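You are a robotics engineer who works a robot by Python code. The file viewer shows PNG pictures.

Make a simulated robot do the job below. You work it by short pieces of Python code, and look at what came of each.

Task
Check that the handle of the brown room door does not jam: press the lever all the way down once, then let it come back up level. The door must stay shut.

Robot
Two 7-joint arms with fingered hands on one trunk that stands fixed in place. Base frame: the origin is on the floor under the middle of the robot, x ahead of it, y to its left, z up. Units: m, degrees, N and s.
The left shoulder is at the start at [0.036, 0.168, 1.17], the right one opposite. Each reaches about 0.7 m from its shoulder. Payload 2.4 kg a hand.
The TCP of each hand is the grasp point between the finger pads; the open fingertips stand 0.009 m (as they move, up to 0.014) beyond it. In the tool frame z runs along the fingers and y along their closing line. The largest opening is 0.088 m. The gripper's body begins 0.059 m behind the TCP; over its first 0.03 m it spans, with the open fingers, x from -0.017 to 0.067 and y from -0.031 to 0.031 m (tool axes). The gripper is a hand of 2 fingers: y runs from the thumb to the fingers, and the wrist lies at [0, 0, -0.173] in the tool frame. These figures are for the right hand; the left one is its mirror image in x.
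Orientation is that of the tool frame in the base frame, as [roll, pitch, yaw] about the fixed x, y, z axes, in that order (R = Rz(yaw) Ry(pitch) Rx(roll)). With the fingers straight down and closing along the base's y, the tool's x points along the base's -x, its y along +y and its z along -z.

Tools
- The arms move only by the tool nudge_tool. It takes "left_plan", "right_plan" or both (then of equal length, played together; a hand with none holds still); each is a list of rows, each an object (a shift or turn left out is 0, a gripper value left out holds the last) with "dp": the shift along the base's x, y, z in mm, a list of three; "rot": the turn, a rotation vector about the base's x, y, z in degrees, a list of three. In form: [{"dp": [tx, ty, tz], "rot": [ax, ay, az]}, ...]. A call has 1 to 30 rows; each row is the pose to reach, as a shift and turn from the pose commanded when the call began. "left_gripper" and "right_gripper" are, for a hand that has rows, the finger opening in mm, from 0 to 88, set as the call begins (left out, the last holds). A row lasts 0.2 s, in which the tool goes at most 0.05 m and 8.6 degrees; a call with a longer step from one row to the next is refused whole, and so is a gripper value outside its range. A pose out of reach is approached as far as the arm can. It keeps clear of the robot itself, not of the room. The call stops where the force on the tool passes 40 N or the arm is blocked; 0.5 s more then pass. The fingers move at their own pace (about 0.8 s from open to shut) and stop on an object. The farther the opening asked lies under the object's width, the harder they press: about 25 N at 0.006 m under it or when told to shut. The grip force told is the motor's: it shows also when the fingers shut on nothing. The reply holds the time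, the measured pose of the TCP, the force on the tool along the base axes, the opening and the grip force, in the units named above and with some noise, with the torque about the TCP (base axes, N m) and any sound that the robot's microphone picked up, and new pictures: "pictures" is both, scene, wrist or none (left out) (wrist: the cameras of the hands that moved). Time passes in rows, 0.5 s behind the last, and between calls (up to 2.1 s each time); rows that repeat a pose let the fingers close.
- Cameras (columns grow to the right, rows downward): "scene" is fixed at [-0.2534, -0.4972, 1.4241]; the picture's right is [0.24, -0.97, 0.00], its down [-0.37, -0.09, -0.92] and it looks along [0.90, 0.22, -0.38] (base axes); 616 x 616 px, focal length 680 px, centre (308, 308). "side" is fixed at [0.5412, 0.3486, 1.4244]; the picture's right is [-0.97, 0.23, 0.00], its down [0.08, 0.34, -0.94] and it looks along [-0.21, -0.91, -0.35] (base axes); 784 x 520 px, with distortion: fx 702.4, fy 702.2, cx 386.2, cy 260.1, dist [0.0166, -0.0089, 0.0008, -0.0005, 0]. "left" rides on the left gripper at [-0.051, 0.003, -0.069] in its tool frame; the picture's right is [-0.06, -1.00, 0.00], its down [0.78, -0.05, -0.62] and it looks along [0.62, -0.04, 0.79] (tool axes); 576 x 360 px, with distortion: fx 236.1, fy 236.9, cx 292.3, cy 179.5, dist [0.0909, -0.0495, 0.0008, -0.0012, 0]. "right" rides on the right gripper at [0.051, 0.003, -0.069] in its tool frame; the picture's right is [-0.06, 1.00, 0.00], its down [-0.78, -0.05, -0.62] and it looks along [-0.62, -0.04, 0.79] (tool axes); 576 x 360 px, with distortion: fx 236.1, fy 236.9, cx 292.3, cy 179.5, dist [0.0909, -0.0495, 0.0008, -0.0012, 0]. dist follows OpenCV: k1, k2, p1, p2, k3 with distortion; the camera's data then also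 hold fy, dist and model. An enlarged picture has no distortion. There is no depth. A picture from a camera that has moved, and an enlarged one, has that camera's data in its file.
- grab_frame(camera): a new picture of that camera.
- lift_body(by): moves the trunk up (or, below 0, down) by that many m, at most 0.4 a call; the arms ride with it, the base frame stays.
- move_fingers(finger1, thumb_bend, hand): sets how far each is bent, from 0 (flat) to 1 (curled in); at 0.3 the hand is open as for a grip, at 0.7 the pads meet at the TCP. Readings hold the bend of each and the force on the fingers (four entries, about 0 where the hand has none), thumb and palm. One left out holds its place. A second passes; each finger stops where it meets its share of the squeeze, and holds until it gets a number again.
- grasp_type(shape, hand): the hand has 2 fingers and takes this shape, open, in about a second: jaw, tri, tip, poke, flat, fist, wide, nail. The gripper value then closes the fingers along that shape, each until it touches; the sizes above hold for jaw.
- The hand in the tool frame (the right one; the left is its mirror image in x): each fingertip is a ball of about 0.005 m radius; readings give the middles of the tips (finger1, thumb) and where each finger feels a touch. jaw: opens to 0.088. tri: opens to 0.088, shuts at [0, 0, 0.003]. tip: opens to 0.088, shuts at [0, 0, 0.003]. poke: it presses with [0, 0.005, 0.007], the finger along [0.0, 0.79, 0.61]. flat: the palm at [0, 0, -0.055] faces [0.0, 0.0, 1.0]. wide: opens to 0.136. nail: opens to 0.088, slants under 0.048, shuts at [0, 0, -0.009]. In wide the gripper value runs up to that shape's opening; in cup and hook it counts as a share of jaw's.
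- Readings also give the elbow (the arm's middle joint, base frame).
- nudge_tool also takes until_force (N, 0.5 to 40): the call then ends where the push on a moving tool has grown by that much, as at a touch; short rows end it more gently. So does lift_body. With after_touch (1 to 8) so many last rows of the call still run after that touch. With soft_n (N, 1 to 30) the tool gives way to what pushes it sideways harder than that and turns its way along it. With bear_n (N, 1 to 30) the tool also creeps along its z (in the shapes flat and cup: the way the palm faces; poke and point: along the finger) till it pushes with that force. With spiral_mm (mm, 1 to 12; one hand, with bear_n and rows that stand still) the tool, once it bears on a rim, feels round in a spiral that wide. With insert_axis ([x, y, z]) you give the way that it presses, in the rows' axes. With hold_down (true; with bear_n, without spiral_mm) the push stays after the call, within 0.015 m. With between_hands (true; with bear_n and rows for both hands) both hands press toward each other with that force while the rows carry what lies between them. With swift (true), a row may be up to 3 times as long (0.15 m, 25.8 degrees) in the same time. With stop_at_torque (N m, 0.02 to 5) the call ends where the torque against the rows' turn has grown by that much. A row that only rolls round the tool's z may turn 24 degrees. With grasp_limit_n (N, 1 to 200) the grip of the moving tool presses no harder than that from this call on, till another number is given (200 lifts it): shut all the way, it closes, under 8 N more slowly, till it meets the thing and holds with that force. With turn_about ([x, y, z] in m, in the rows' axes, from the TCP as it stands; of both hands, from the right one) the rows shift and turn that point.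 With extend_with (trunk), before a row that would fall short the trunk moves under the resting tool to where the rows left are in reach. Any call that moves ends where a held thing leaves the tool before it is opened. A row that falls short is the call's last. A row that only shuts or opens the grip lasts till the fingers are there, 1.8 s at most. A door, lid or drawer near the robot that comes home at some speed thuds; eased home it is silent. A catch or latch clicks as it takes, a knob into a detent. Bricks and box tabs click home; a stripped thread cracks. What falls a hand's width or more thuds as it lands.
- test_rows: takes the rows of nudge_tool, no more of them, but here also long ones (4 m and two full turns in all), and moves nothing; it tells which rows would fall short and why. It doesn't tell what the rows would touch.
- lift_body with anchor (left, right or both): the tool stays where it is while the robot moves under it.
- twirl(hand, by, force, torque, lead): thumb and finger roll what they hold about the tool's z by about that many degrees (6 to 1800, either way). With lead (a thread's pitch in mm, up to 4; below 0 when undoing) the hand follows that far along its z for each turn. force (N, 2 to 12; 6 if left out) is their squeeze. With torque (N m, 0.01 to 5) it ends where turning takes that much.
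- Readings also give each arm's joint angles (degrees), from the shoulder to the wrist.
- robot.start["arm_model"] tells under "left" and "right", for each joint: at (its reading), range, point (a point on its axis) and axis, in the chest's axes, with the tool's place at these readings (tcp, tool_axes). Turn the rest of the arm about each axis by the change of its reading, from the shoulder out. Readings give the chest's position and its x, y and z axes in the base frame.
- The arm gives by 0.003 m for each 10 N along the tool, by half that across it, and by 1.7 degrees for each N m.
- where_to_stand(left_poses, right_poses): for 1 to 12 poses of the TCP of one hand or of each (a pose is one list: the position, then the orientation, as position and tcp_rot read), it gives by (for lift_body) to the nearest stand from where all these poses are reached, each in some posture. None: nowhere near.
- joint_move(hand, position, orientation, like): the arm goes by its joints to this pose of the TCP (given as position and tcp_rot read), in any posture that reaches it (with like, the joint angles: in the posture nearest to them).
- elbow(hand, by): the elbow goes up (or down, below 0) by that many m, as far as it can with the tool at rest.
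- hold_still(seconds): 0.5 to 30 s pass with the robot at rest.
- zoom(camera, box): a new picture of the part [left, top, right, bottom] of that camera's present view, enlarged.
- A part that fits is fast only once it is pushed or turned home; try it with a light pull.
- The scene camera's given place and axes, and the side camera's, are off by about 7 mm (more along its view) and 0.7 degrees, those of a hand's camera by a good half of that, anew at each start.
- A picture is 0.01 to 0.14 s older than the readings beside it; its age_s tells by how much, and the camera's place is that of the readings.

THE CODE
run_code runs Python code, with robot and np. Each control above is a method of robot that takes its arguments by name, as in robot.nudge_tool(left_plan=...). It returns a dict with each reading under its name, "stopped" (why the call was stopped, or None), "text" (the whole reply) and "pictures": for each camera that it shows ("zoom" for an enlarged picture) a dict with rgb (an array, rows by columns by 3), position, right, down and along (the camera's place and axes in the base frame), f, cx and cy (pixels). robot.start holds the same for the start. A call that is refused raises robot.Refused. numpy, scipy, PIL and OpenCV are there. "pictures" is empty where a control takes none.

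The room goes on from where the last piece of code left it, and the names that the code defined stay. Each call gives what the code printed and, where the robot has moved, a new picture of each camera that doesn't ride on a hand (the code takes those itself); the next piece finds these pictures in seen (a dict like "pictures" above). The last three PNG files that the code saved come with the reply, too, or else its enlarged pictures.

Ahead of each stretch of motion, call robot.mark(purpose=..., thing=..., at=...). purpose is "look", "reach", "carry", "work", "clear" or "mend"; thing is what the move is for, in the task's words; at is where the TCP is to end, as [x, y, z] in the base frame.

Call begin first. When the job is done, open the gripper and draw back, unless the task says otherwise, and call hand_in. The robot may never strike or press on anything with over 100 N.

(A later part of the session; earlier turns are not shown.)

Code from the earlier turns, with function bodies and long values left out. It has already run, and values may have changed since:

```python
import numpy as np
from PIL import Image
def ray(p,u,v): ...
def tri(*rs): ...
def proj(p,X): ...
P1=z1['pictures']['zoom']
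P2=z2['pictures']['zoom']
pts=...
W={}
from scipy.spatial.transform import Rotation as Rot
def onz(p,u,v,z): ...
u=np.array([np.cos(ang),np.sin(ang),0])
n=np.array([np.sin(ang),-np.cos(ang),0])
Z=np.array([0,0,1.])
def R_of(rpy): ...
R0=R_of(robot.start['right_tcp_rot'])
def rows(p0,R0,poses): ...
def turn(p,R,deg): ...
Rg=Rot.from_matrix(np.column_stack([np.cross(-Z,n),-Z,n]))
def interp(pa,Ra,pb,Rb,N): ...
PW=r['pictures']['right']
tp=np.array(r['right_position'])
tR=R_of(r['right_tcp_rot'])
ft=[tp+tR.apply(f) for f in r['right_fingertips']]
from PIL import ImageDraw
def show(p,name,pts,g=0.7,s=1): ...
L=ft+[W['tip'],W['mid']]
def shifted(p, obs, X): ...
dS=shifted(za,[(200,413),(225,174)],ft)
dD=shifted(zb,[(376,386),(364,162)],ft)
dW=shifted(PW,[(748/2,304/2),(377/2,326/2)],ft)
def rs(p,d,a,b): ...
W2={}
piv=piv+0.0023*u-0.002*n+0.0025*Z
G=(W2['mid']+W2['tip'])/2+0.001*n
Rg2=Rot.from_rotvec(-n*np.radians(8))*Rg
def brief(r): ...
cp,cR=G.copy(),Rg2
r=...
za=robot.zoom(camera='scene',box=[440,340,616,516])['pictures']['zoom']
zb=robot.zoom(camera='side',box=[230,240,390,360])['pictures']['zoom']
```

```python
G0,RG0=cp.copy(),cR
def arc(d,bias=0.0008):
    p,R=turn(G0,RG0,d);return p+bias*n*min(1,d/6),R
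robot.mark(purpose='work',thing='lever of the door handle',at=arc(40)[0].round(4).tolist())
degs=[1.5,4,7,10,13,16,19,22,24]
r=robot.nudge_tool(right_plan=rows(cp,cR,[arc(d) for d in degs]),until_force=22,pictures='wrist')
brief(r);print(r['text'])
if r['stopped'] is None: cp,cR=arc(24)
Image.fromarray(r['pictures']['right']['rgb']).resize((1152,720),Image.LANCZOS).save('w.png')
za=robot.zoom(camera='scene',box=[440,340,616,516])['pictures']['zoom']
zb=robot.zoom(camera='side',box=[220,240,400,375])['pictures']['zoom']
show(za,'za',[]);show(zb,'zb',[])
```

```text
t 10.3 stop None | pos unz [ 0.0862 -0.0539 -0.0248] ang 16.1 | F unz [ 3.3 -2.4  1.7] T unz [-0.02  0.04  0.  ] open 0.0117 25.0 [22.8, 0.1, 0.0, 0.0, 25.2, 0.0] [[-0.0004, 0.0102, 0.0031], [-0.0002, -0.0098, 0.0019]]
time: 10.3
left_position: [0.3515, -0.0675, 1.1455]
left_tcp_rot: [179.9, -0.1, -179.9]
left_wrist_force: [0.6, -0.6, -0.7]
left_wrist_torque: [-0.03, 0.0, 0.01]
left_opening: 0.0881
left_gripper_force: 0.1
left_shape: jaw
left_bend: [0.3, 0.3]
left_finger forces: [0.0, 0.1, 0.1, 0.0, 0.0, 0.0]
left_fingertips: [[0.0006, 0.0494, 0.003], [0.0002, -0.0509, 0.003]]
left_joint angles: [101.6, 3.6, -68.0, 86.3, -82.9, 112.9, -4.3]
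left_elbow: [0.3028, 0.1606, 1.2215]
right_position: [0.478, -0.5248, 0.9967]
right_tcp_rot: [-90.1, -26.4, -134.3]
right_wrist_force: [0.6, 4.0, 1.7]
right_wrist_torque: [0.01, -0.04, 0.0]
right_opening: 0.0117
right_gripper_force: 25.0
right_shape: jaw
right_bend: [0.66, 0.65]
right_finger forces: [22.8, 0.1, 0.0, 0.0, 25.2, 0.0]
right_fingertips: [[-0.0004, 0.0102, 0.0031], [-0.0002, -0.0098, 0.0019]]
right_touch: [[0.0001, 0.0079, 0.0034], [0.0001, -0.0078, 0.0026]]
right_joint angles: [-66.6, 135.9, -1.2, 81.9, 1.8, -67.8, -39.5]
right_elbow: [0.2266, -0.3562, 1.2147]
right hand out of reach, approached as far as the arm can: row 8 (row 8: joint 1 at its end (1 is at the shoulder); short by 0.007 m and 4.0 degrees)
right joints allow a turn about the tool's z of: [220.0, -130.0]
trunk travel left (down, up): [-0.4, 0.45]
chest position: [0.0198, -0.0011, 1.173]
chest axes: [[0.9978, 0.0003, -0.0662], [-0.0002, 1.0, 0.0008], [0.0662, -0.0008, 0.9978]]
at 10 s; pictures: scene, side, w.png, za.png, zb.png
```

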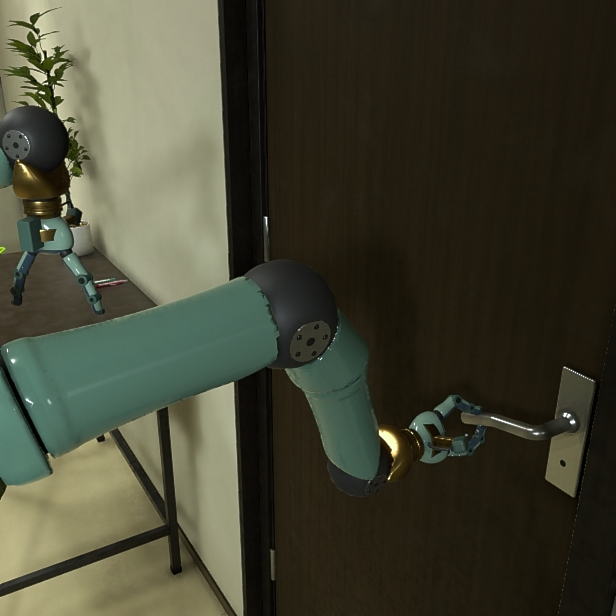

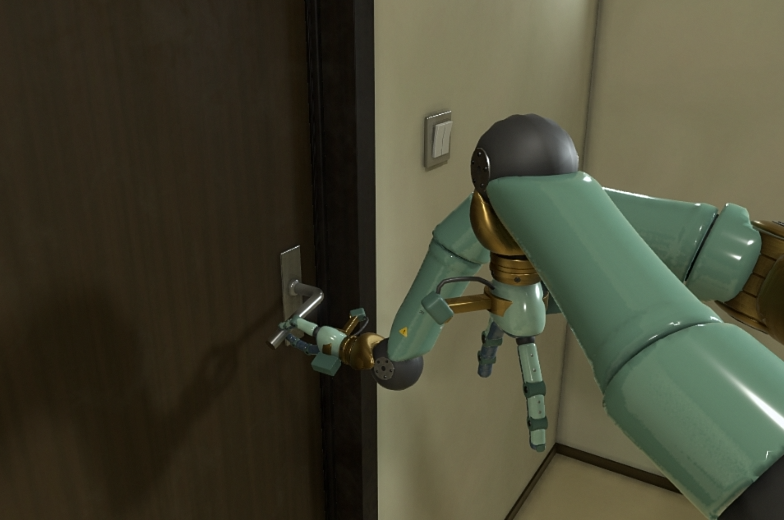

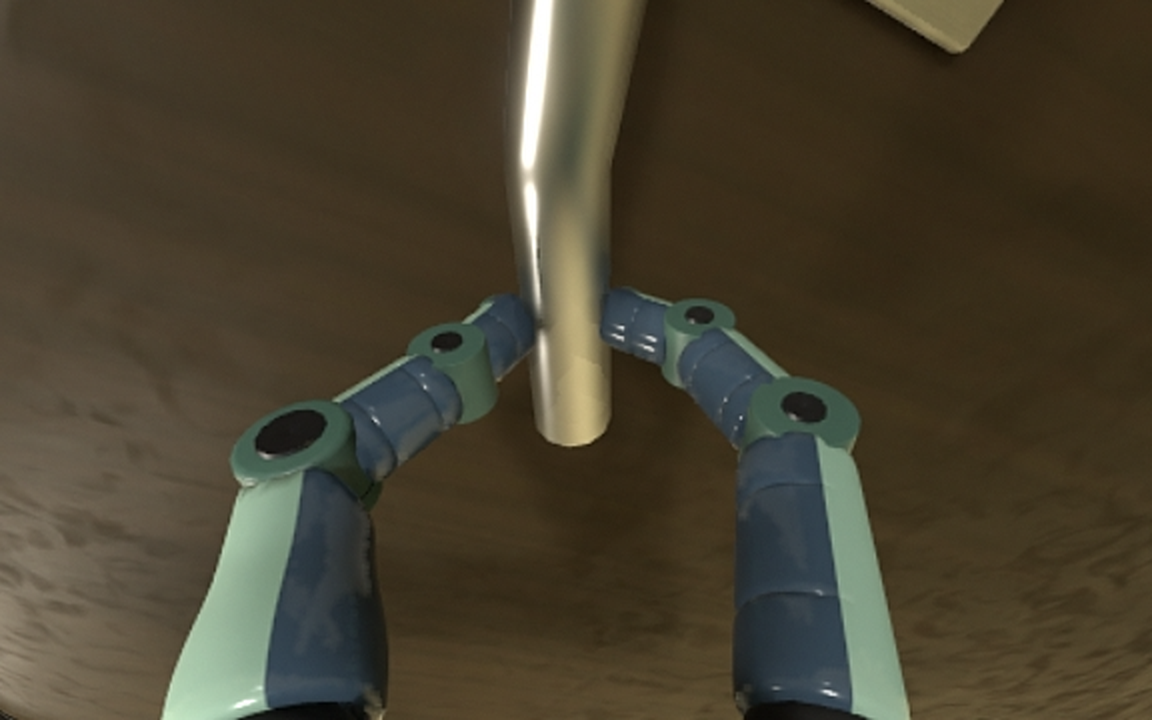

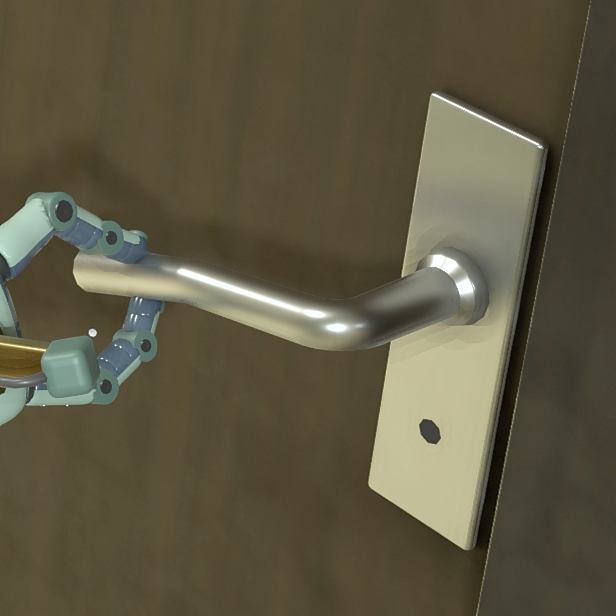

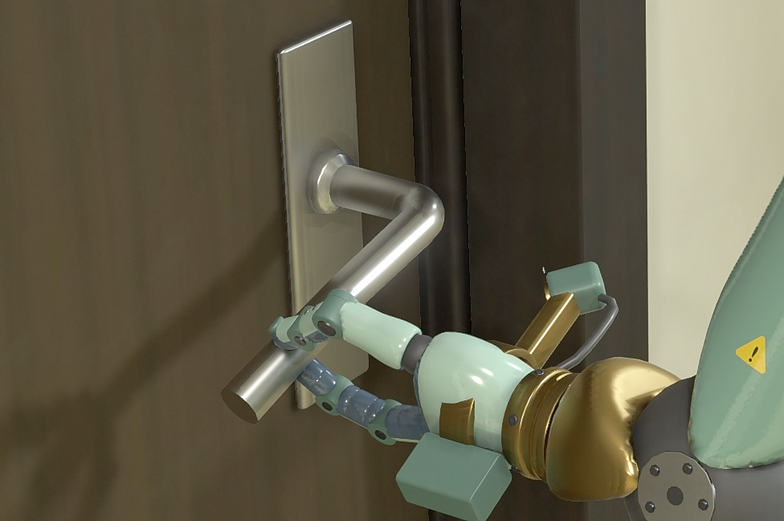

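```python
from scipy.optimize import least_squares
AM=robot.start['arm_model']['right']
def fk(q,cpos,cax):
    Rm=np.eye(3);t=np.zeros(3);P=[]
    for i in range(7):
        a=np.array(AM['axis'][i]);a/=np.linalg.norm(a);p=np.array(AM['point'][i])
        P.append(Rm@p+t)
        Q=Rot.from_rotvec(a*np.radians(q[i]-AM['at'][i])).as_matrix()
        t=Rm@(p-Q@p)+t;Rm=Rm@Q
    C=np.array(cax).T
    return C@(Rm@np.array(AM['tcp'])+t)+cpos, C@Rm@np.array(AM['tool_axes']).T,[C@x+cpos for x in P]
q=np.array(r['right_joint angles']);cpos=np.array(r['chest position']);cax=r['chest axes']
p,Rm,P=fk(q,cpos,cax);print(p,Rot.from_matrix(Rm).as_euler('xyz',degrees=True),P[3])
pm=np.array(r['right_position']);Rme=R_of(r['right_tcp_rot'])
off=Rme.inv().apply(pm-p);print('off',off)
def ik(pt,Rt,q0,ez,cpos):
    def f(q):
        p,Rm,P=fk(q,cpos,cax);p=p+Rm@off
        return np.r_[(p-pt)*1000,np.degrees((Rot.from_matrix(Rm)*Rt.inv()).as_rotvec())*5,(P[3][2]-ez)*100]
    s=least_squares(f,q0);return s.x,s.cost,fk(s.x,cpos,cax)[2]
print(AM['range'])
for dz in (0,-0.06,-0.1):
  for d in (16,30,45,55):
    q0=q.copy()
    for ez in (1.21,1.18,1.15,1.12,1.08,1.04):
        qq,c,P=ik(*arc(d),q0,ez+dz,cpos+dz*Z);q0=qq
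        print(dz,d,ez,qq.round(0),round(c,2),P[3].round(3),'wall',round(float((piv-P[3])@n),3))
```

```text
[ 0.47319773 -0.52360192  0.99695466] [ -90.05629318  -26.41089821 -134.32598489] [ 0.22845037 -0.35545106  1.21202815]
off [-0.00234939 -0.00088939  0.00427217]
[[-66.0, 170.0], [-23.0, 147.0], [-147.0, 147.0], [2.0, 144.0], [-164.0, 164.0], [-115.0, 115.0], [-172.0, 172.0]]
0 16 1.21 [-67. 134.   1.  82.   1. -68. -39.] 0.0 [ 0.224 -0.36   1.21 ] wall 0.35
0 16 1.18 [-73. 118.  27.  82. -11. -66. -58.] 0.0 [ 0.178 -0.399  1.18 ] wall 0.356
0 16 1.15 [-90. 110.  54.  82. -18. -63. -70.] 0.0 [ 0.151 -0.413  1.15 ] wall 0.365
0 16 1.12 [-115.  108.   90.   82.  -24.  -60.  -80.] 0.0 [ 0.131 -0.416  1.12 ] wall 0.377
0 16 1.08 [-146.  112.  132.   82.  -30.  -55.  -92.] 0.0 [ 0.113 -0.411  1.08 ] wall 0.393
0 16 1.04 [-160.  120.  158.   82.  -34.  -49. -105.] 0.0 [ 0.103 -0.395  1.04 ] wall 0.412
0 30 1.21 [-72. 143.  -9.  79.   7. -68. -41.] 0.7 [ 0.249 -0.334  1.198] wall 0.35
0 30 1.18 [-79. 160. -30.  79.  21. -63. -19.] 0.0 [ 0.288 -0.271  1.18 ] wall 0.368
0 30 1.15 [-87. 170. -44.  79.  30. -57.  -5.] 0.0 [ 0.3   -0.232  1.15 ] wall 0.387
0 30 1.12 [-94. 176. -56.  79.  35. -51.   6.] 0.0 [ 0.3   -0.207  1.12 ] wall 0.404
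0 30 1.08 [-104.  181.  -70.   79.   40.  -44.   18.] 0.0 [ 0.292 -0.186  1.08 ] wall 0.425
0 30 1.04 [-115.  184.  -85.   79.   43.  -36.   32.] 0.0 [ 0.274 -0.176  1.04 ] wall 0.444
0 45 1.21 [-76. 140.  -7.  76.   5. -68. -55.] 3.95 [ 0.244 -0.343  1.182] wall 0.348
0 45 1.18 [-77. 146. -13.  76.  10. -67. -48.] 0.0 [ 0.258 -0.325  1.18 ] wall 0.351
0 45 1.15 [-86. 163. -36.  76.  26. -61. -26.] 0.0 [ 0.291 -0.26   1.15 ] wall 0.373
0 45 1.12 [-94. 171. -49.  76.  33. -55. -14.] 0.0 [ 0.296 -0.229  1.12 ] wall 0.391
0 45 1.08 [-104.  178.  -65.   76.   41.  -48.   -1.] 0.0 [ 0.29  -0.203  1.08 ] wall 0.414
0 45 1.04 [-115.  181.  -80.   76.   46.  -39.   11.] 0.0 [ 0.273 -0.189  1.04 ] wall 0.436
0 55 1.21 [-78. 138.  -5.  74.   3. -68. -64.] 6.87 [ 0.239 -0.349  1.173] wall 0.348
0 55 1.18 [-78. 138.  -5.  74.   3. -68. -64.] 0.27 [ 0.239 -0.349  1.173] wall 0.348
0 55 1.15 [-86. 158. -31.  74.  22. -64. -40.] 0.0 [ 0.282 -0.281  1.15 ] wall 0.364
0 55 1.12 [-94. 167. -45.  74.  31. -58. -27.] 0.0 [ 0.292 -0.245  1.12 ] wall 0.383
0 55 1.08 [-104.  175.  -61.   74.   40.  -50.  -14.] 0.0 [ 0.288 -0.216  1.08 ] wall 0.407
0 55 1.04 [-114.  179.  -77.   74.   47.  -42.   -1.] 0.0 [ 0.272 -0.199  1.04 ] wall 0.429
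-0.06 16 1.21 [-56. 114.  21.  89.  -8. -63. -69.] 0.0 [ 0.151 -0.411  1.15 ] wall 0.367
-0.06 16 1.18 [-70. 106.  44.  89. -13. -62. -79.] 0.0 [ 0.132 -0.422  1.12 ] wall 0.373
-0.06 16 1.15 [-99. 102.  81.  89. -16. -59. -89.] 0.0 [ 0.118 -0.425  1.09 ] wall 0.38
-0.06 16 1.12 [-132.  104.  121.   89.  -19.  -57.  -98.] 0.0 [ 0.108 -0.424  1.06 ] wall 0.388
-0.06 16 1.08 [-155.  111.  154.   89.  -22.  -53. -110.] 0.0 [ 0.1   -0.415  1.02 ] wall 0.4
-0.06 16 1.04 [-162.  121.  172.   89.  -24.  -49. -123.] 0.0 [ 0.099 -0.396  0.98 ] wall 0.414
-0.06 30 1.21 [-58. 116.  16.  88.  -9. -64. -75.] 0.0 [ 0.161 -0.406  1.15 ] wall 0.363
-0.06 30 1.18 [-70. 108.  38.  88. -14. -62. -87.] 0.0 [ 0.137 -0.419  1.12 ] wall 0.37
-0.06 30 1.15 [-96. 103.  73.  88. -18. -60. -97.] 0.0 [ 0.12  -0.425  1.09 ] wall 0.379
-0.06 30 1.12 [-131.  103.  116.   87.  -21.  -57. -106.] 0.0 [ 0.107 -0.424  1.06 ] wall 0.388
-0.06 30 1.08 [-156.  111.  151.   87.  -25.  -53. -118.] 0.0 [ 0.097 -0.415  1.02 ] wall 0.402
-0.06 30 1.04 [-164.  121.  170.   87.  -27.  -47. -132.] 0.0 [ 0.093 -0.398  0.98 ] wall 0.417
-0.06 45 1.21 [-60. 119.  10.  86.  -9. -65. -82.] 0.0 [ 0.171 -0.4    1.15 ] wall 0.36
-0.06 45 1.18 [-69. 109.  32.  86. -16. -63. -95.] 0.0 [ 0.141 -0.418  1.12 ] wall 0.369
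-0.06 45 1.15 [ -94.  103.   66.   86.  -20.  -60. -106.] 0.0 [ 0.119 -0.425  1.09 ] wall 0.379
-0.06 45 1.12 [-131.  103.  112.   86.  -24.  -56. -115.] 0.0 [ 0.104 -0.425  1.06 ] wall 0.39
-0.06 45 1.08 [-159.  110.  151.   86.  -28.  -51. -128.] 0.0 [ 0.09  -0.417  1.02 ] wall 0.405
-0.06 45 1.04 [-167.  120.  171.   86.  -31.  -46. -141.] 0.0 [ 0.085 -0.399  0.98 ] wall 0.422
-0.06 55 1.21 [-60. 121.   6.  85. -10. -66. -87.] 0.0 [ 0.176 -0.397  1.15 ] wall 0.358
-0.06 55 1.18 [ -69.  109.   28.   85.  -17.  -63. -101.] 0.0 [ 0.141 -0.418  1.12 ] wall 0.369
-0.06 55 1.15 [ -93.  103.   63.   85.  -22.  -59. -112.] 0.0 [ 0.117 -0.426  1.09 ] wall 0.38
-0.06 55 1.12 [-133.  102.  111.   85.  -26.  -56. -122.] 0.0 [ 0.1   -0.426  1.06 ] wall 0.392
-0.06 55 1.08 [-162.  109.  152.   85.  -30.  -50. -134.] 0.0 [ 0.085 -0.418  1.02 ] wall 0.408
-0.06 55 1.04 [-170.  119.  172.   85.  -33.  -44. -148.] 0.0 [ 0.078 -0.401  0.98 ] wall 0.425
-0.1 16 1.21 [-49. 108.  26.  92.  -7. -60. -81.] 0.0 [ 0.126 -0.421  1.11 ] wall 0.377
-0.1 16 1.18 [-68. 102.  53.  92.  -9. -59. -91.] 0.0 [ 0.114 -0.427  1.08 ] wall 0.381
-0.1 16 1.15 [-108.  100.   99.   92.  -12.  -58. -100.] 0.0 [ 0.106 -0.429  1.05 ] wall 0.386
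-0.1 16 1.12 [-140.  103.  138.   92.  -14.  -56. -109.] 0.0 [ 0.101 -0.426  1.02 ] wall 0.392
-0.1 16 1.08 [-156.  112.  164.   92.  -16.  -53. -122.] 0.0 [ 0.1   -0.415  0.98 ] wall 0.4
-0.1 16 1.04 [-159.  123.  178.   92.  -17.  -50. -136.] 0.0 [ 0.106 -0.394  0.94 ] wall 0.411
-0.1 30 1.21 [-50. 109.  21.  91.  -9. -61. -89.] 0.0 [ 0.131 -0.419  1.11 ] wall 0.375
-0.1 30 1.18 [-67. 102.  47.  91. -12. -59. -99.] 0.0 [ 0.115 -0.427  1.08 ] wall 0.38
-0.1 30 1.15 [-106.   99.   93.   91.  -14.  -58. -108.] 0.0 [ 0.104 -0.429  1.05 ] wall 0.387
-0.1 30 1.12 [-142.  103.  136.   91.  -17.  -55. -118.] 0.0 [ 0.097 -0.427  1.02 ] wall 0.394
-0.1 30 1.08 [-159.  111.  163.   91.  -19.  -52. -130.] 0.0 [ 0.093 -0.416  0.98 ] wall 0.404
-0.1 30 1.04 [-163.  122.  178.   91.  -20.  -48. -144.] 0.0 [ 0.096 -0.397  0.94 ] wall 0.415
-0.1 45 1.21 [-50. 110.  16.  90. -11. -61. -98.] 0.0 [ 0.133 -0.418  1.11 ] wall 0.374
-0.1 45 1.18 [ -65.  102.   40.   90.  -15.  -59. -108.] 0.0 [ 0.114 -0.427  1.08 ] wall 0.381
-0.1 45 1.15 [-105.   99.   88.   90.  -17.  -57. -118.] 0.0 [ 0.1  -0.43  1.05] wall 0.389
-0.1 45 1.12 [-146.  101.  136.   90.  -20.  -54. -127.] 0.0 [ 0.091 -0.428  1.02 ] wall 0.397
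-0.1 45 1.08 [-164.  110.  164.   90.  -22.  -50. -140.] 0.0 [ 0.084 -0.418  0.98 ] wall 0.409
-0.1 45 1.04 [-168.  121.  179.   90.  -23.  -46. -154.] 0.0 [ 0.085 -0.399  0.94 ] wall 0.422
-0.1 55 1.21 [ -50.  110.   12.   90.  -13.  -61. -104.] 0.0 [ 0.132 -0.419  1.11 ] wall 0.374
-0.1 55 1.18 [ -63.  102.   35.   90.  -16.  -59. -115.] 0.0 [ 0.111 -0.428  1.08 ] wall 0.383
-0.1 55 1.15 [-105.   98.   86.   90.  -19.  -56. -125.] 0.0 [ 0.096 -0.431  1.05 ] wall 0.391
-0.1 55 1.12 [-151.  101.  139.   90.  -21.  -53. -134.] 0.0 [ 0.085 -0.429  1.02 ] wall 0.401
-0.1 55 1.08 [-168.  110.  167.   90.  -24.  -49. -147.] 0.0 [ 0.077 -0.419  0.98 ] wall 0.413
-0.1 55 1.04 [-171.  120.  181.   90.  -24.  -44. -161.] 0.0 [ 0.077 -0.401  0.94 ] wall 0.426
at 10 s; pictures: none, as the robot has not moved
```

```python
robot.mark(purpose='mend',thing='lever of the door handle (lower the trunk to reach the rest of its arc)',at=r['right_position'])
r=robot.lift_body(by=-0.10,anchor='right')
brief(r);print(r['text'])
pm=np.array(r['right_position']);Rme=R_of(r['right_tcp_rot'])
print(robot.test_rows(right_plan=rows(pm,Rme,[arc(d) for d in range(20,62,3)]))['text'])
print(robot.test_rows(right_plan=[{'dp':[0,0,0]}])['text'])
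za=robot.zoom(camera='scene',box=[440,340,616,516])['pictures']['zoom']
zb=robot.zoom(camera='side',box=[220,240,400,375])['pictures']['zoom']
show(za,'za',[]);show(zb,'zb',[])
```

```text
t 12.9 stop None | pos unz [ 0.0848 -0.055  -0.025 ] ang 16.4 | F unz [ 6.2 -1.8 -0.2] T unz [0.01 0.04 0.03] open 0.0117 25.2 [22.5, 0.0, 0.0, 0.1, 24.9, 0.0] [[-0.0004, 0.0102, 0.0031], [-0.0002, -0.0098, 0.0019]]
time: 12.9
left_position: [0.3512, -0.0676, 1.0476]
left_tcp_rot: [179.9, -0.1, -179.9]
left_wrist_force: [-0.7, -0.2, -0.3]
left_wrist_torque: [0.0, 0.02, 0.03]
left_opening: 0.0881
left_gripper_force: 0.1
left_shape: jaw
left_bend: [0.3, 0.3]
left_finger forces: [0.1, 0.1, 0.0, 0.1, 0.1, 0.0]
left_fingertips: [[0.0006, 0.0494, 0.003], [0.0002, -0.0509, 0.003]]
left_joint angles: [107.9, 4.9, -70.7, 89.2, -78.4, 110.1, -1.7]
left_elbow: [0.3122, 0.1654, 1.131]
right_position: [0.4762, -0.525, 0.9965]
right_tcp_rot: [-90.1, -26.5, -134.2]
right_wrist_force: [3.1, 5.7, -0.2]
right_wrist_torque: [0.03, -0.02, 0.03]
right_opening: 0.0117
right_gripper_force: 25.2
right_shape: jaw
right_bend: [0.67, 0.65]
right_finger forces: [22.5, 0.0, 0.0, 0.1, 24.9, 0.0]
right_fingertips: [[-0.0004, 0.0102, 0.0031], [-0.0002, -0.0098, 0.0019]]
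right_touch: [[0.0002, 0.0082, 0.003], [-0.0007, -0.0076, 0.0029]]
right_joint angles: [-35.6, 137.4, -15.1, 96.6, 2.9, -62.5, -45.7]
right_elbow: [0.198, -0.3585, 1.197]
trunk travel left (down, up): [-0.3, 0.55]
chest position: [0.0337, -0.0014, 1.0707]
chest axes: [[0.9929, 0.0001, -0.1187], [-0.0001, 1.0, 0.0006], [0.1187, -0.0006, 0.9929]]
every row is in reach
right fingertips at the last pose, as now bent (base frame): [[0.445, -0.564, 0.941], [0.457, -0.55, 0.949]]
every row is in reach
right fingertips at the last pose, as now bent (base frame): [[0.475, -0.531, 0.987], [0.48, -0.524, 1.005]]
at 13 s; pictures: scene, side, za.png, zb.png
```

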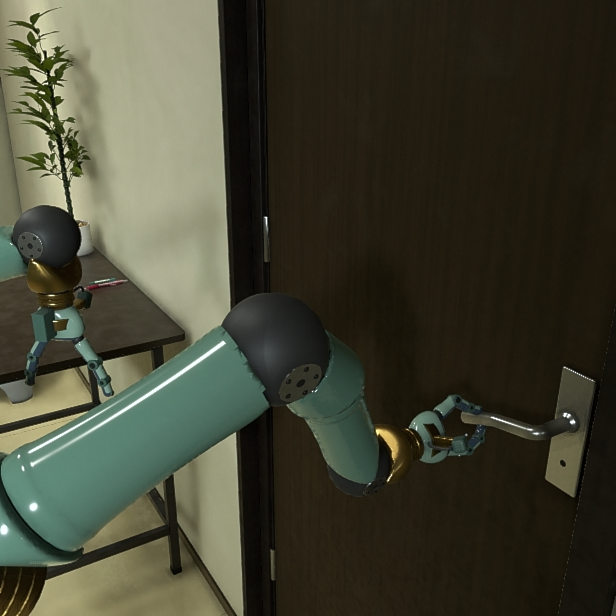

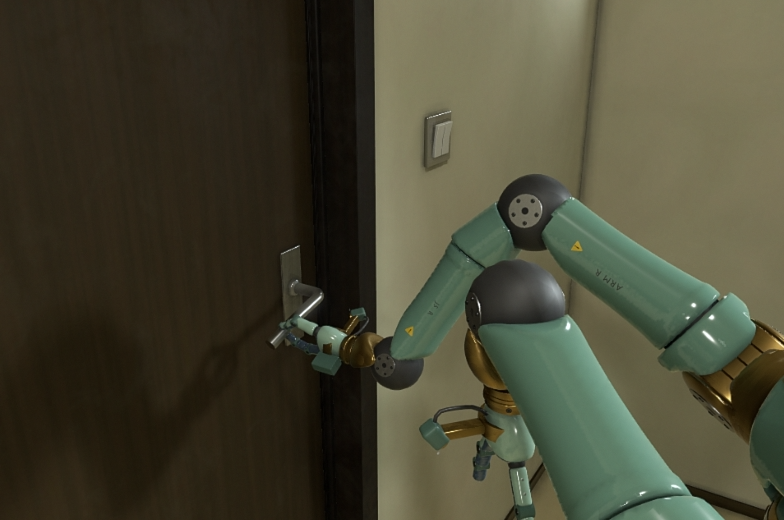

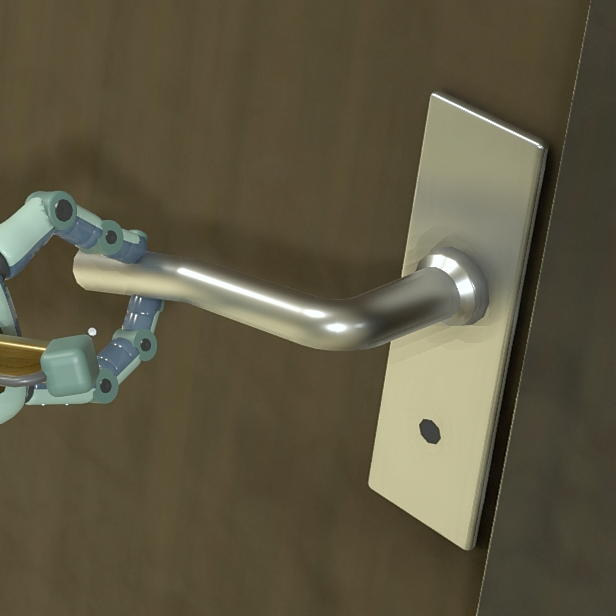

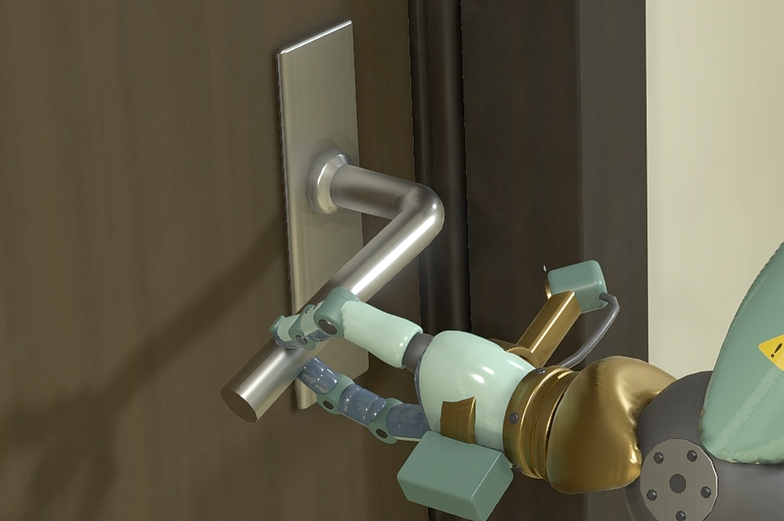

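```python
cp=np.array([0.4757,-0.5258,0.9963]);cR=Rme
c1,R1=cp.copy(),cR
def arc2(d):
    p,R=turn(c1,R1,d);q=p-piv;rad=q-(q@n)*n;rad/=np.linalg.norm(rad)
    s=min(1,abs(d)/8)
    return p+rad*0.002*s+0.0008*n*s,R
robot.mark(purpose='work',thing='lever of the door handle',at=arc2(26)[0].round(4).tolist())
degs=list(np.arange(2,45,2.0))
r=robot.nudge_tool(right_plan=rows(cp,cR,[arc2(d) for d in degs]),until_force=9,pictures='wrist')
brief(r);print(r['text'])
print(robot.test_rows(right_plan=[{'dp':[0,0,0]}])['text'])
Image.fromarray(r['pictures']['right']['rgb']).resize((1152,720),Image.LANCZOS).save('w.png')
za=robot.zoom(camera='scene',box=[440,340,616,516])['pictures']['zoom']
zb=robot.zoom(camera='side',box=[220,240,400,375])['pictures']['zoom']
show(za,'za',[]);show(zb,'zb',[])
```

```text
t 16.6 stop stopped in row 16 (right hand): the force on the tool changed by as much as was asked; the commanded pose now lies on the row's line, as far along as the tool got | pos unz [ 0.065  -0.0564 -0.0593] ang 42.4 | F unz [ 3.3 -3.4  1.6] T unz [-0.01  0.05  0.02] open 0.0127 25.3 [21.0, 0.1, 0.0, 0.0, 24.6, 0.0] [[-0.0001, 0.0059, 0.0026], [-0.0001, -0.0132, 0.0013]]
time: 16.6
left_position: [0.351, -0.0675, 1.0471]
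left_tcp_rot: [179.9, -0.1, -179.9]
left_wrist_force: [0.2, -0.7, 0.4]
left_wrist_torque: [0.0, 0.0, 0.02]
left_opening: 0.0881
left_gripper_force: 0.2
left_shape: jaw
left_bend: [0.3, 0.3]
left_finger forces: [0.0, 0.1, 0.0, 0.1, 0.0, 0.0]
left_fingertips: [[0.0006, 0.0494, 0.003], [0.0002, -0.0509, 0.003]]
left_joint angles: [107.8, 4.9, -70.8, 89.1, -78.5, 110.1, -1.9]
left_elbow: [0.3124, 0.1652, 1.1297]
right_position: [0.4613, -0.5381, 0.9622]
right_tcp_rot: [-89.5, -53.3, -134.7]
right_wrist_force: [-0.1, 4.7, 1.6]
right_wrist_torque: [0.03, -0.04, 0.02]
right_opening: 0.0127
right_gripper_force: 25.3
right_shape: jaw
right_bend: [0.7, 0.61]
right_finger forces: [21.0, 0.1, 0.0, 0.0, 24.6, 0.0]
right_fingertips: [[-0.0001, 0.0059, 0.0026], [-0.0001, -0.0132, 0.0013]]
right_touch: [[-0.0001, 0.0046, 0.0031], [0.0001, -0.0103, 0.0036]]
right_joint angles: [-40.7, 130.7, -12.0, 94.4, -3.2, -65.6, -72.4]
right_elbow: [0.1949, -0.3771, 1.1642]
right joints allow a turn about the tool's z of: [280.0, -120.0]
trunk travel left (down, up): [-0.3, 0.55]
chest position: [0.0336, -0.0004, 1.0708]
chest axes: [[0.993, -0.0001, -0.1178], [0.0002, 1.0, 0.0006], [0.1178, -0.0006, 0.993]]
stopped in row 16 (right hand): the force on the tool changed by as much as was asked; the commanded pose now lies on the row's line, as far along as the tool got
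every row is in reach
right fingertips at the last pose, as now bent (base frame): [[0.461, -0.544, 0.957], [0.471, -0.533, 0.969]]
at 17 s; pictures: scene, side, w.png, za.png, zb.png
```

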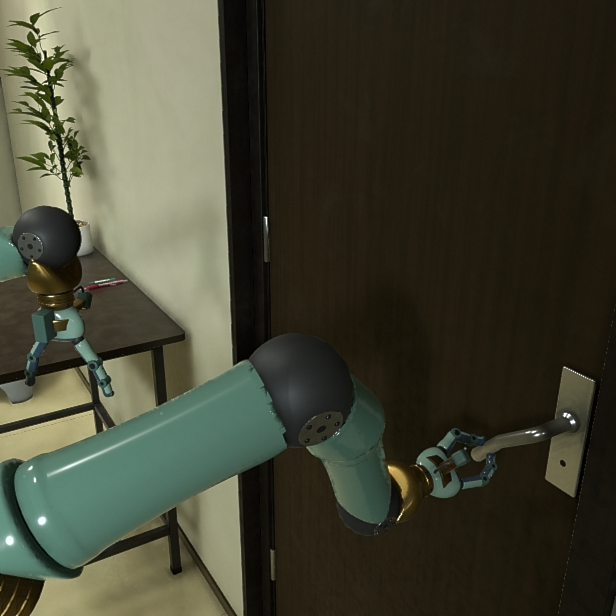

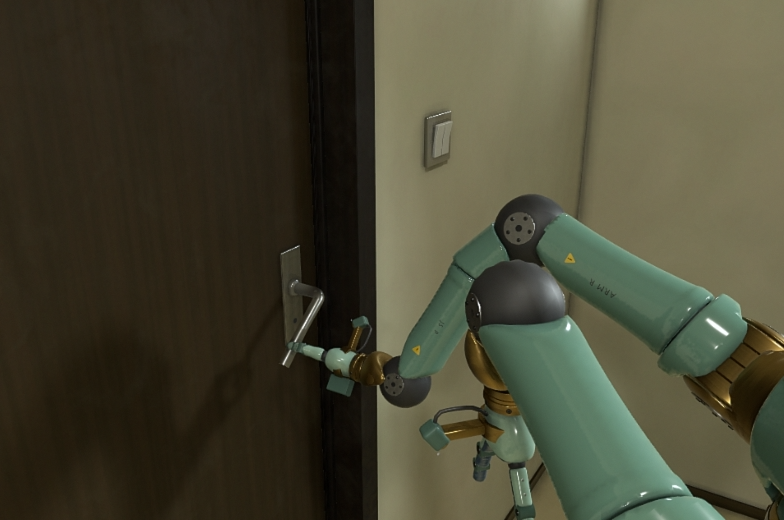

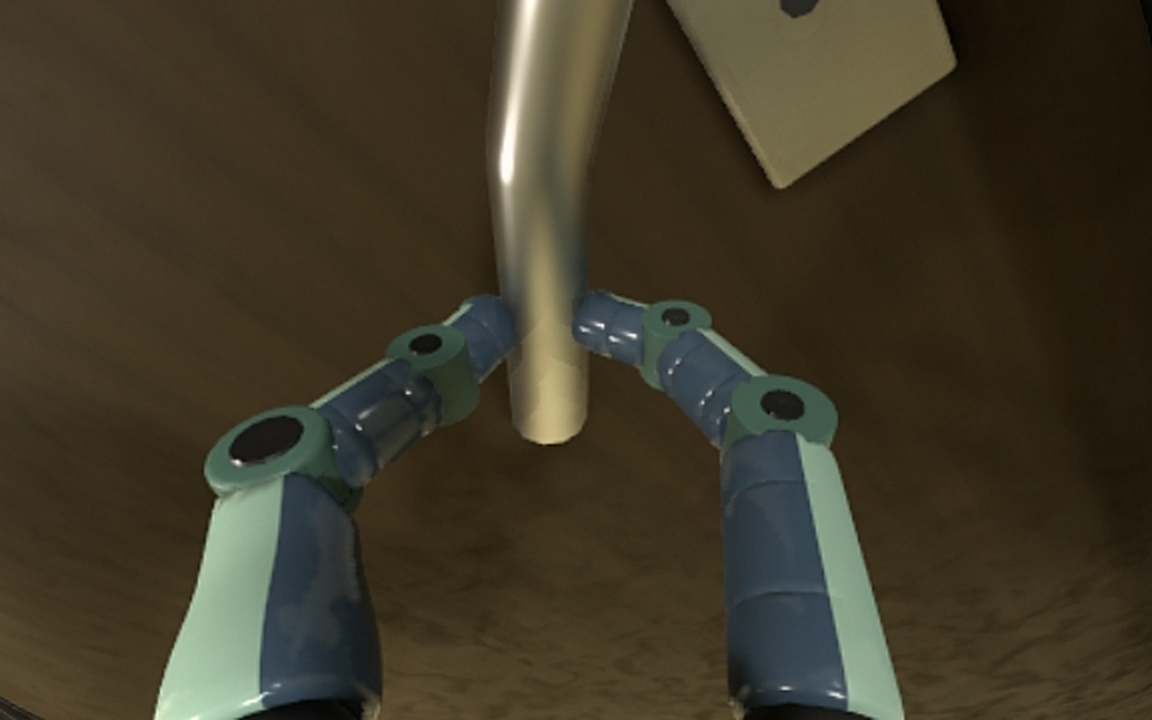

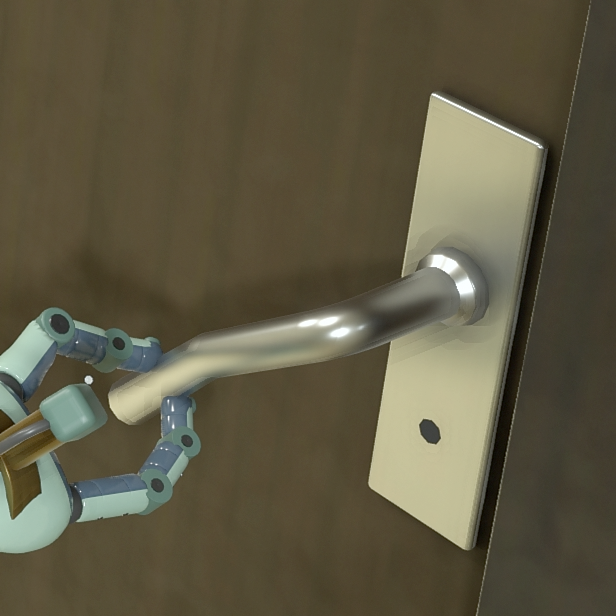

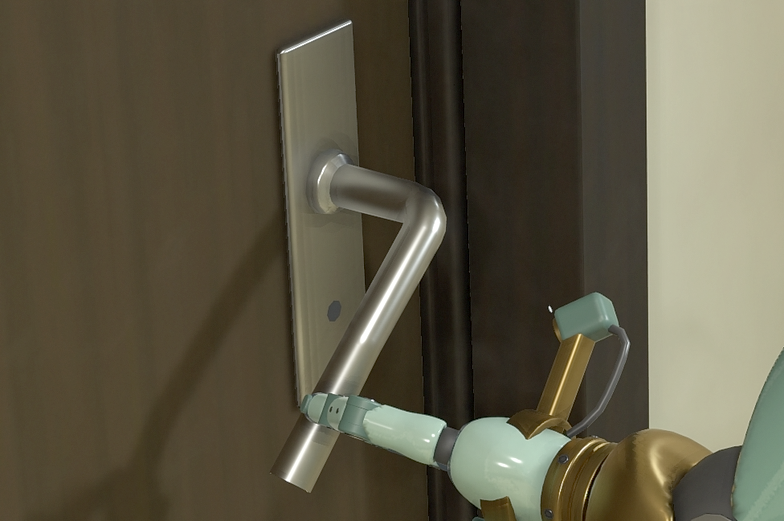

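```python
def tipangle(p,a,b):
    best=min(np.arange(-5,60,0.1),key=lambda d:np.linalg.norm(proj(p,turn(W2['tip'],R0,d)[0]-dD)-[a,b]))
    return best
print('lever angle',tipangle(zb,291,481))
zb_prev=zb;za_prev=za
def cmd_pose(r):
    # commanded TCP = measured minus the arm's give
    f=np.array(r['right_wrist_force']);Rm=R_of(r['right_tcp_rot']);z=Rm.apply([0,0,1])
    give=0.00015*f+0.00015*(f@z)*z
    return np.array(r['right_position'])-give,Rm
cp,cR=cmd_pose(r)
robot.mark(purpose='work',thing='lever of the door handle',at=turn(cp,cR,3)[0].round(4).tolist())
r=robot.nudge_tool(right_plan=rows(cp,cR,[turn(cp,cR,d) for d in (1,2,3,3,3)]),until_force=14)
brief(r);print(r['stopped'],r.get('right_mean force'))
za=robot.zoom(camera='scene',box=[440,340,616,516])['pictures']['zoom']
zb=robot.zoom(camera='side',box=[220,240,400,375])['pictures']['zoom']
show(za,'za',[]);show(zb,'zb',[])
Image.fromarray(np.clip(np.abs(zb['rgb'].astype(int)-zb_prev['rgb'])*3,0,255).astype(np.uint8)).save('d.png')
```

```text
lever angle 38.69999999999985
t 17.8 stop None | pos unz [ 0.0648 -0.0562 -0.0597] ang 42.7 | F unz [ 5.4 -5.6  7.8] T unz [-0.02  0.16  0.04] open 0.0128 24.7 [19.8, 0.0, 0.1, 0.0, 28.7, 0.1] [[0.0, 0.0054, 0.0017], [-0.0003, -0.0133, 0.0021]]
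None [-0.63, 6.97, 6.98]
at 18 s; pictures: scene, side, za.png, zb.png, d.png
```

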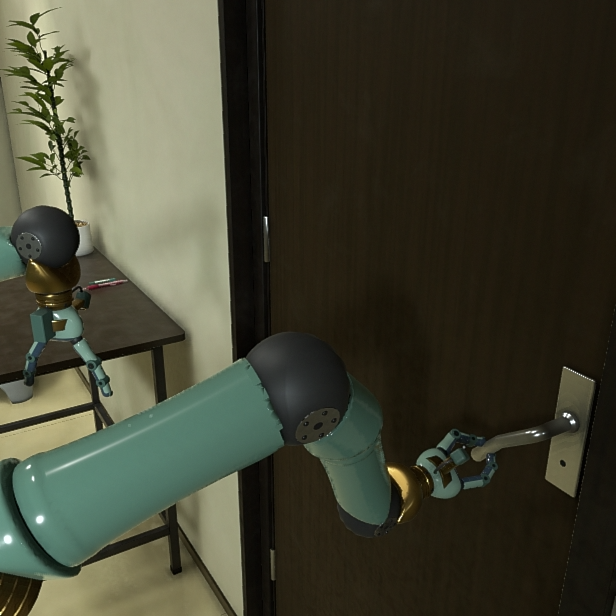

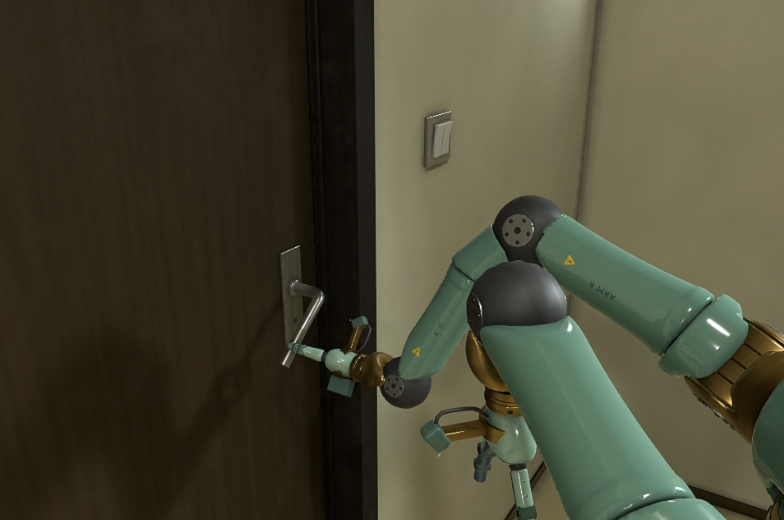

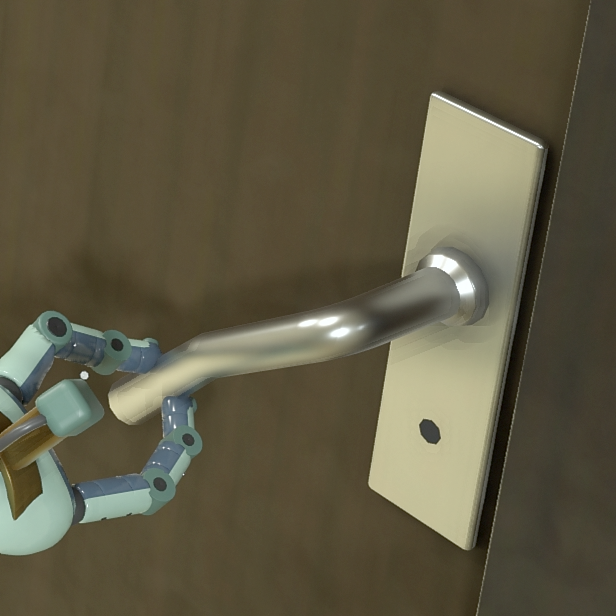

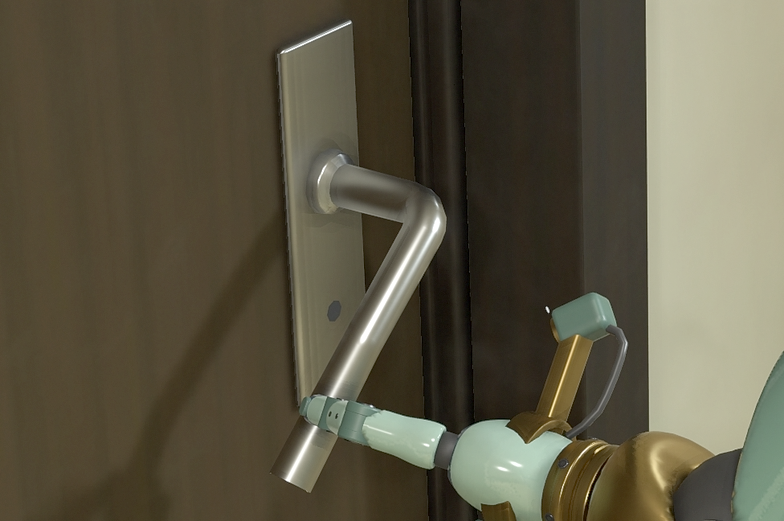

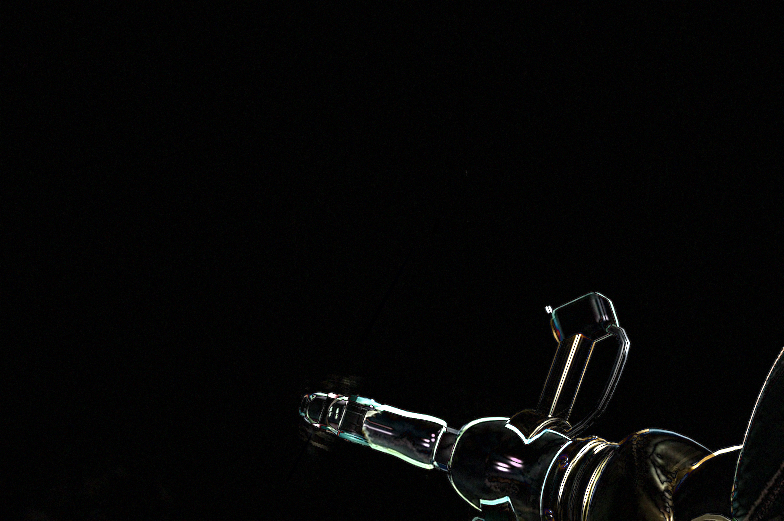

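```python
cp,cR=turn(cp,cR,3)
q=cp-piv;a0=np.degrees(np.arctan2(-q@Z,q@u));print(a0,np.hypot(q@u,q@Z),q@n)
tot=a0-4.0
N=13;poses=[]
for i in range(1,N+1):
    t=i/N;s=t*t*(3-2*t)
    p,R=turn(cp,cR,-tot*s)
    R=Rot.from_rotvec(n*np.radians(3*s))*R
    v=p-piv;rad=v-(v@n)*n;rad/=np.linalg.norm(rad)
    poses.append((p+0.0012*n*s+0.0012*rad*min(1,2*s),R))
plan=rows(cp,cR,poses)
tt=robot.test_rows(right_plan=plan)['text'];print(tt)
if tt.startswith('every row'):
    robot.mark(purpose='work',thing='lever of the door handle',at=poses[-1][0].round(4).tolist())
    r=robot.nudge_tool(right_plan=plan)
    brief(r);print(r['text'])
    cp,cR=poses[-1]
za=robot.zoom(camera='scene',box=[446,346,616,516])['pictures']['zoom']
zb=robot.zoom(camera='side',box=[235,235,355,355])['pictures']['zoom']
show(za,'za',[]);show(zb,'zb',[])
```

```text
45.71652801114526 0.0877651410104916 -0.05540076399225438
every row is in reach
right fingertips at the last pose, as now bent (base frame): [[0.481, -0.525, 1.009], [0.484, -0.522, 1.028]]
t 20.6 stop None | pos unz [ 0.0891 -0.0576 -0.0081] ang 5.2 | F unz [-1.2 -9.1  1.7] T unz [ 0.01 -0.04  0.01] open 0.0113 5.2 [5.5, 0.0, 0.0, 0.0, 9.7, 0.0] [[-0.0007, 0.011, 0.0044], [0.0003, -0.0088, 0.0011]]
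time: 20.6
left_position: [0.3505, -0.0672, 1.0477]
left_tcp_rot: [179.9, -0.1, -179.9]
left_wrist_force: [0.0, -0.7, -0.5]
left_wrist_torque: [-0.02, -0.02, 0.0]
left_opening: 0.0881
left_gripper_force: 0.0
left_shape: jaw
left_bend: [0.3, 0.3]
left_finger forces: [0.0, 0.1, 0.0, 0.1, 0.0, 0.1]
left_fingertips: [[0.0006, 0.0494, 0.003], [0.0002, -0.0509, 0.003]]
left_joint angles: [107.7, 4.9, -70.9, 88.8, -78.6, 110.1, -2.2]
left_elbow: [0.3124, 0.1652, 1.1297]
right_position: [0.4774, -0.5201, 1.0134]
right_tcp_rot: [-89.5, -12.2, -134.8]
right_wrist_force: [-7.3, 5.5, 1.7]
right_wrist_torque: [-0.02, 0.03, 0.01]
right_opening: 0.0113
right_gripper_force: 5.2
right_shape: jaw
right_bend: [0.65, 0.65]
right_finger forces: [5.5, 0.0, 0.0, 0.0, 9.7, 0.0]
right_fingertips: [[-0.0007, 0.011, 0.0044], [0.0003, -0.0088, 0.0011]]
right_touch: [[-0.0003, 0.0079, 0.0048], [0.0, -0.0056, 0.0027]]
right_joint angles: [-29.8, 120.3, 0.2, 97.1, -0.9, -62.7, -55.9]
right_elbow: [0.1536, -0.4002, 1.1618]
right joints allow a turn about the tool's z of: [250.0, -150.0]
trunk travel left (down, up): [-0.3, 0.55]
chest position: [0.0311, -0.0015, 1.0716]
chest axes: [[0.9932, 0.0, -0.1162], [0.0, 1.0, 0.0005], [0.1162, -0.0005, 0.9932]]
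at 21 s; pictures: scene, side, za.png, zb.png
```

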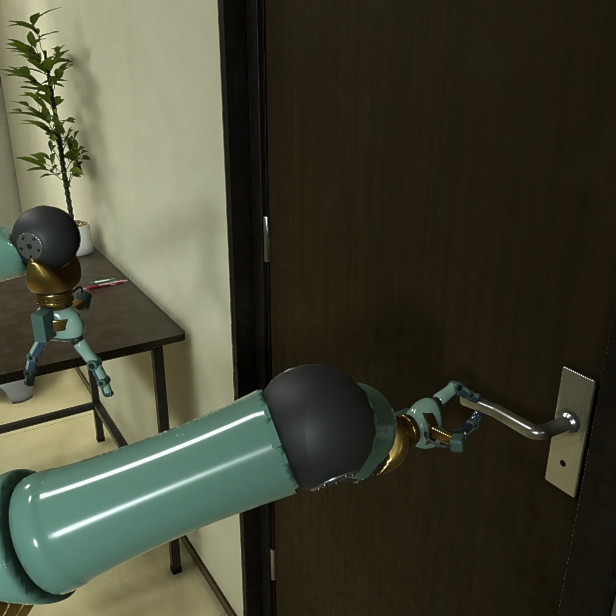

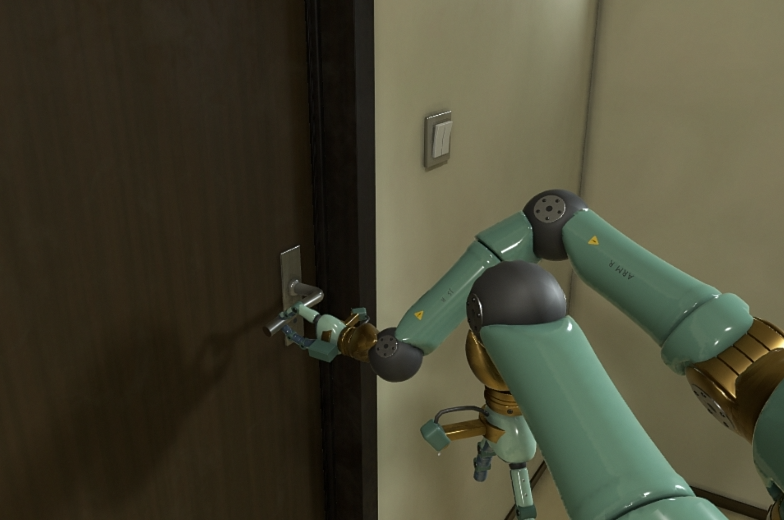

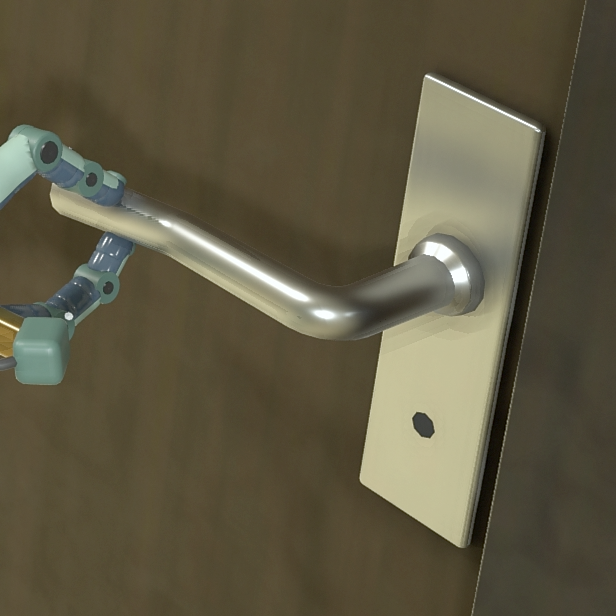

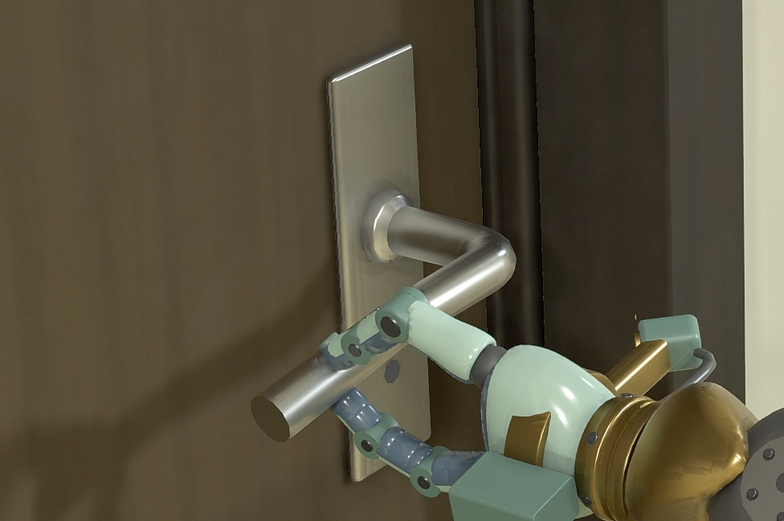

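```python
up=cp+0.006*Z-0.003*n
end=up-0.13*n
poses=[(cp+0.003*Z-0.002*n,cR),(up,cR)]+interp(up,cR,end,cR,8)
plan=rows(cp,cR,poses)
tt=robot.test_rows(right_plan=plan)['text'];print(tt)
if tt.startswith('every row'):
    robot.mark(purpose='clear',thing='lever of the door handle',at=end.round(4).tolist())
    r=robot.nudge_tool(right_plan=plan,right_gripper=88)
    brief(r);print(r['text'])
    cp=end
za=robot.zoom(camera='scene',box=[446,346,616,516])['pictures']['zoom']
zb=robot.zoom(camera='side',box=[235,235,355,355])['pictures']['zoom']
show(za,'za',[]);show(zb,'zb',[])
Image.fromarray(np.clip(np.abs(zb['rgb'].astype(int)-P2['rgb'])*3,0,255).astype(np.uint8)).save('d.png')
```

```text
every row is in reach
right fingertips at the last pose, as now bent (base frame): [[0.388, -0.434, 1.01], [0.388, -0.429, 1.029]]
t 22.9 stop None | pos unz [ 0.09   -0.1865 -0.0012] ang 0.8 | F unz [ 0.4 -0.3  0.5] T unz [-0.04  0.01  0.02] open 0.0875 0.1 [0.0, 0.0, 0.1, 0.0, 0.0, 0.0] [[0.0001, 0.0488, 0.0032], [-0.0011, -0.0493, 0.0031]]
time: 22.9
left_position: [0.3514, -0.067, 1.0469]
left_tcp_rot: [179.8, -0.1, -179.9]
left_wrist_force: [0.3, 0.5, -0.4]
left_wrist_torque: [0.03, 0.02, 0.02]
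left_opening: 0.0881
left_gripper_force: 0.1
left_shape: jaw
left_bend: [0.3, 0.3]
left_finger forces: [0.0, 0.0, 0.1, 0.0, 0.1, 0.1]
left_fingertips: [[0.0006, 0.0494, 0.003], [0.0002, -0.0509, 0.003]]
left_joint angles: [107.6, 5.1, -70.8, 89.2, -78.6, 110.0, -1.9]
left_elbow: [0.3121, 0.1665, 1.1307]
right_position: [0.3865, -0.4288, 1.0203]
right_tcp_rot: [-89.3, -12.1, -134.8]
right_wrist_force: [0.1, 0.5, 0.5]
right_wrist_torque: [-0.02, -0.04, 0.02]
right_opening: 0.0875
right_gripper_force: 0.1
right_shape: jaw
right_bend: [0.3, 0.3]
right_finger forces: [0.0, 0.0, 0.1, 0.0, 0.0, 0.0]
right_fingertips: [[0.0001, 0.0488, 0.0032], [-0.0011, -0.0493, 0.0031]]
right_joint angles: [-6.7, 120.7, -17.8, 133.4, -0.7, -87.4, -58.6]
right_elbow: [0.1055, -0.4034, 1.1918]
right joints allow a turn about the tool's z of: [260.0, -140.0]
trunk travel left (down, up): [-0.3, 0.55]
chest position: [0.0331, -0.0019, 1.0719]
chest axes: [[0.9931, 0.0002, -0.1171], [0.0, 1.0, 0.0017], [0.1171, -0.0017, 0.9931]]
heard: thud
at 23 s; pictures: scene, side, za.png, zb.png, d.png
```

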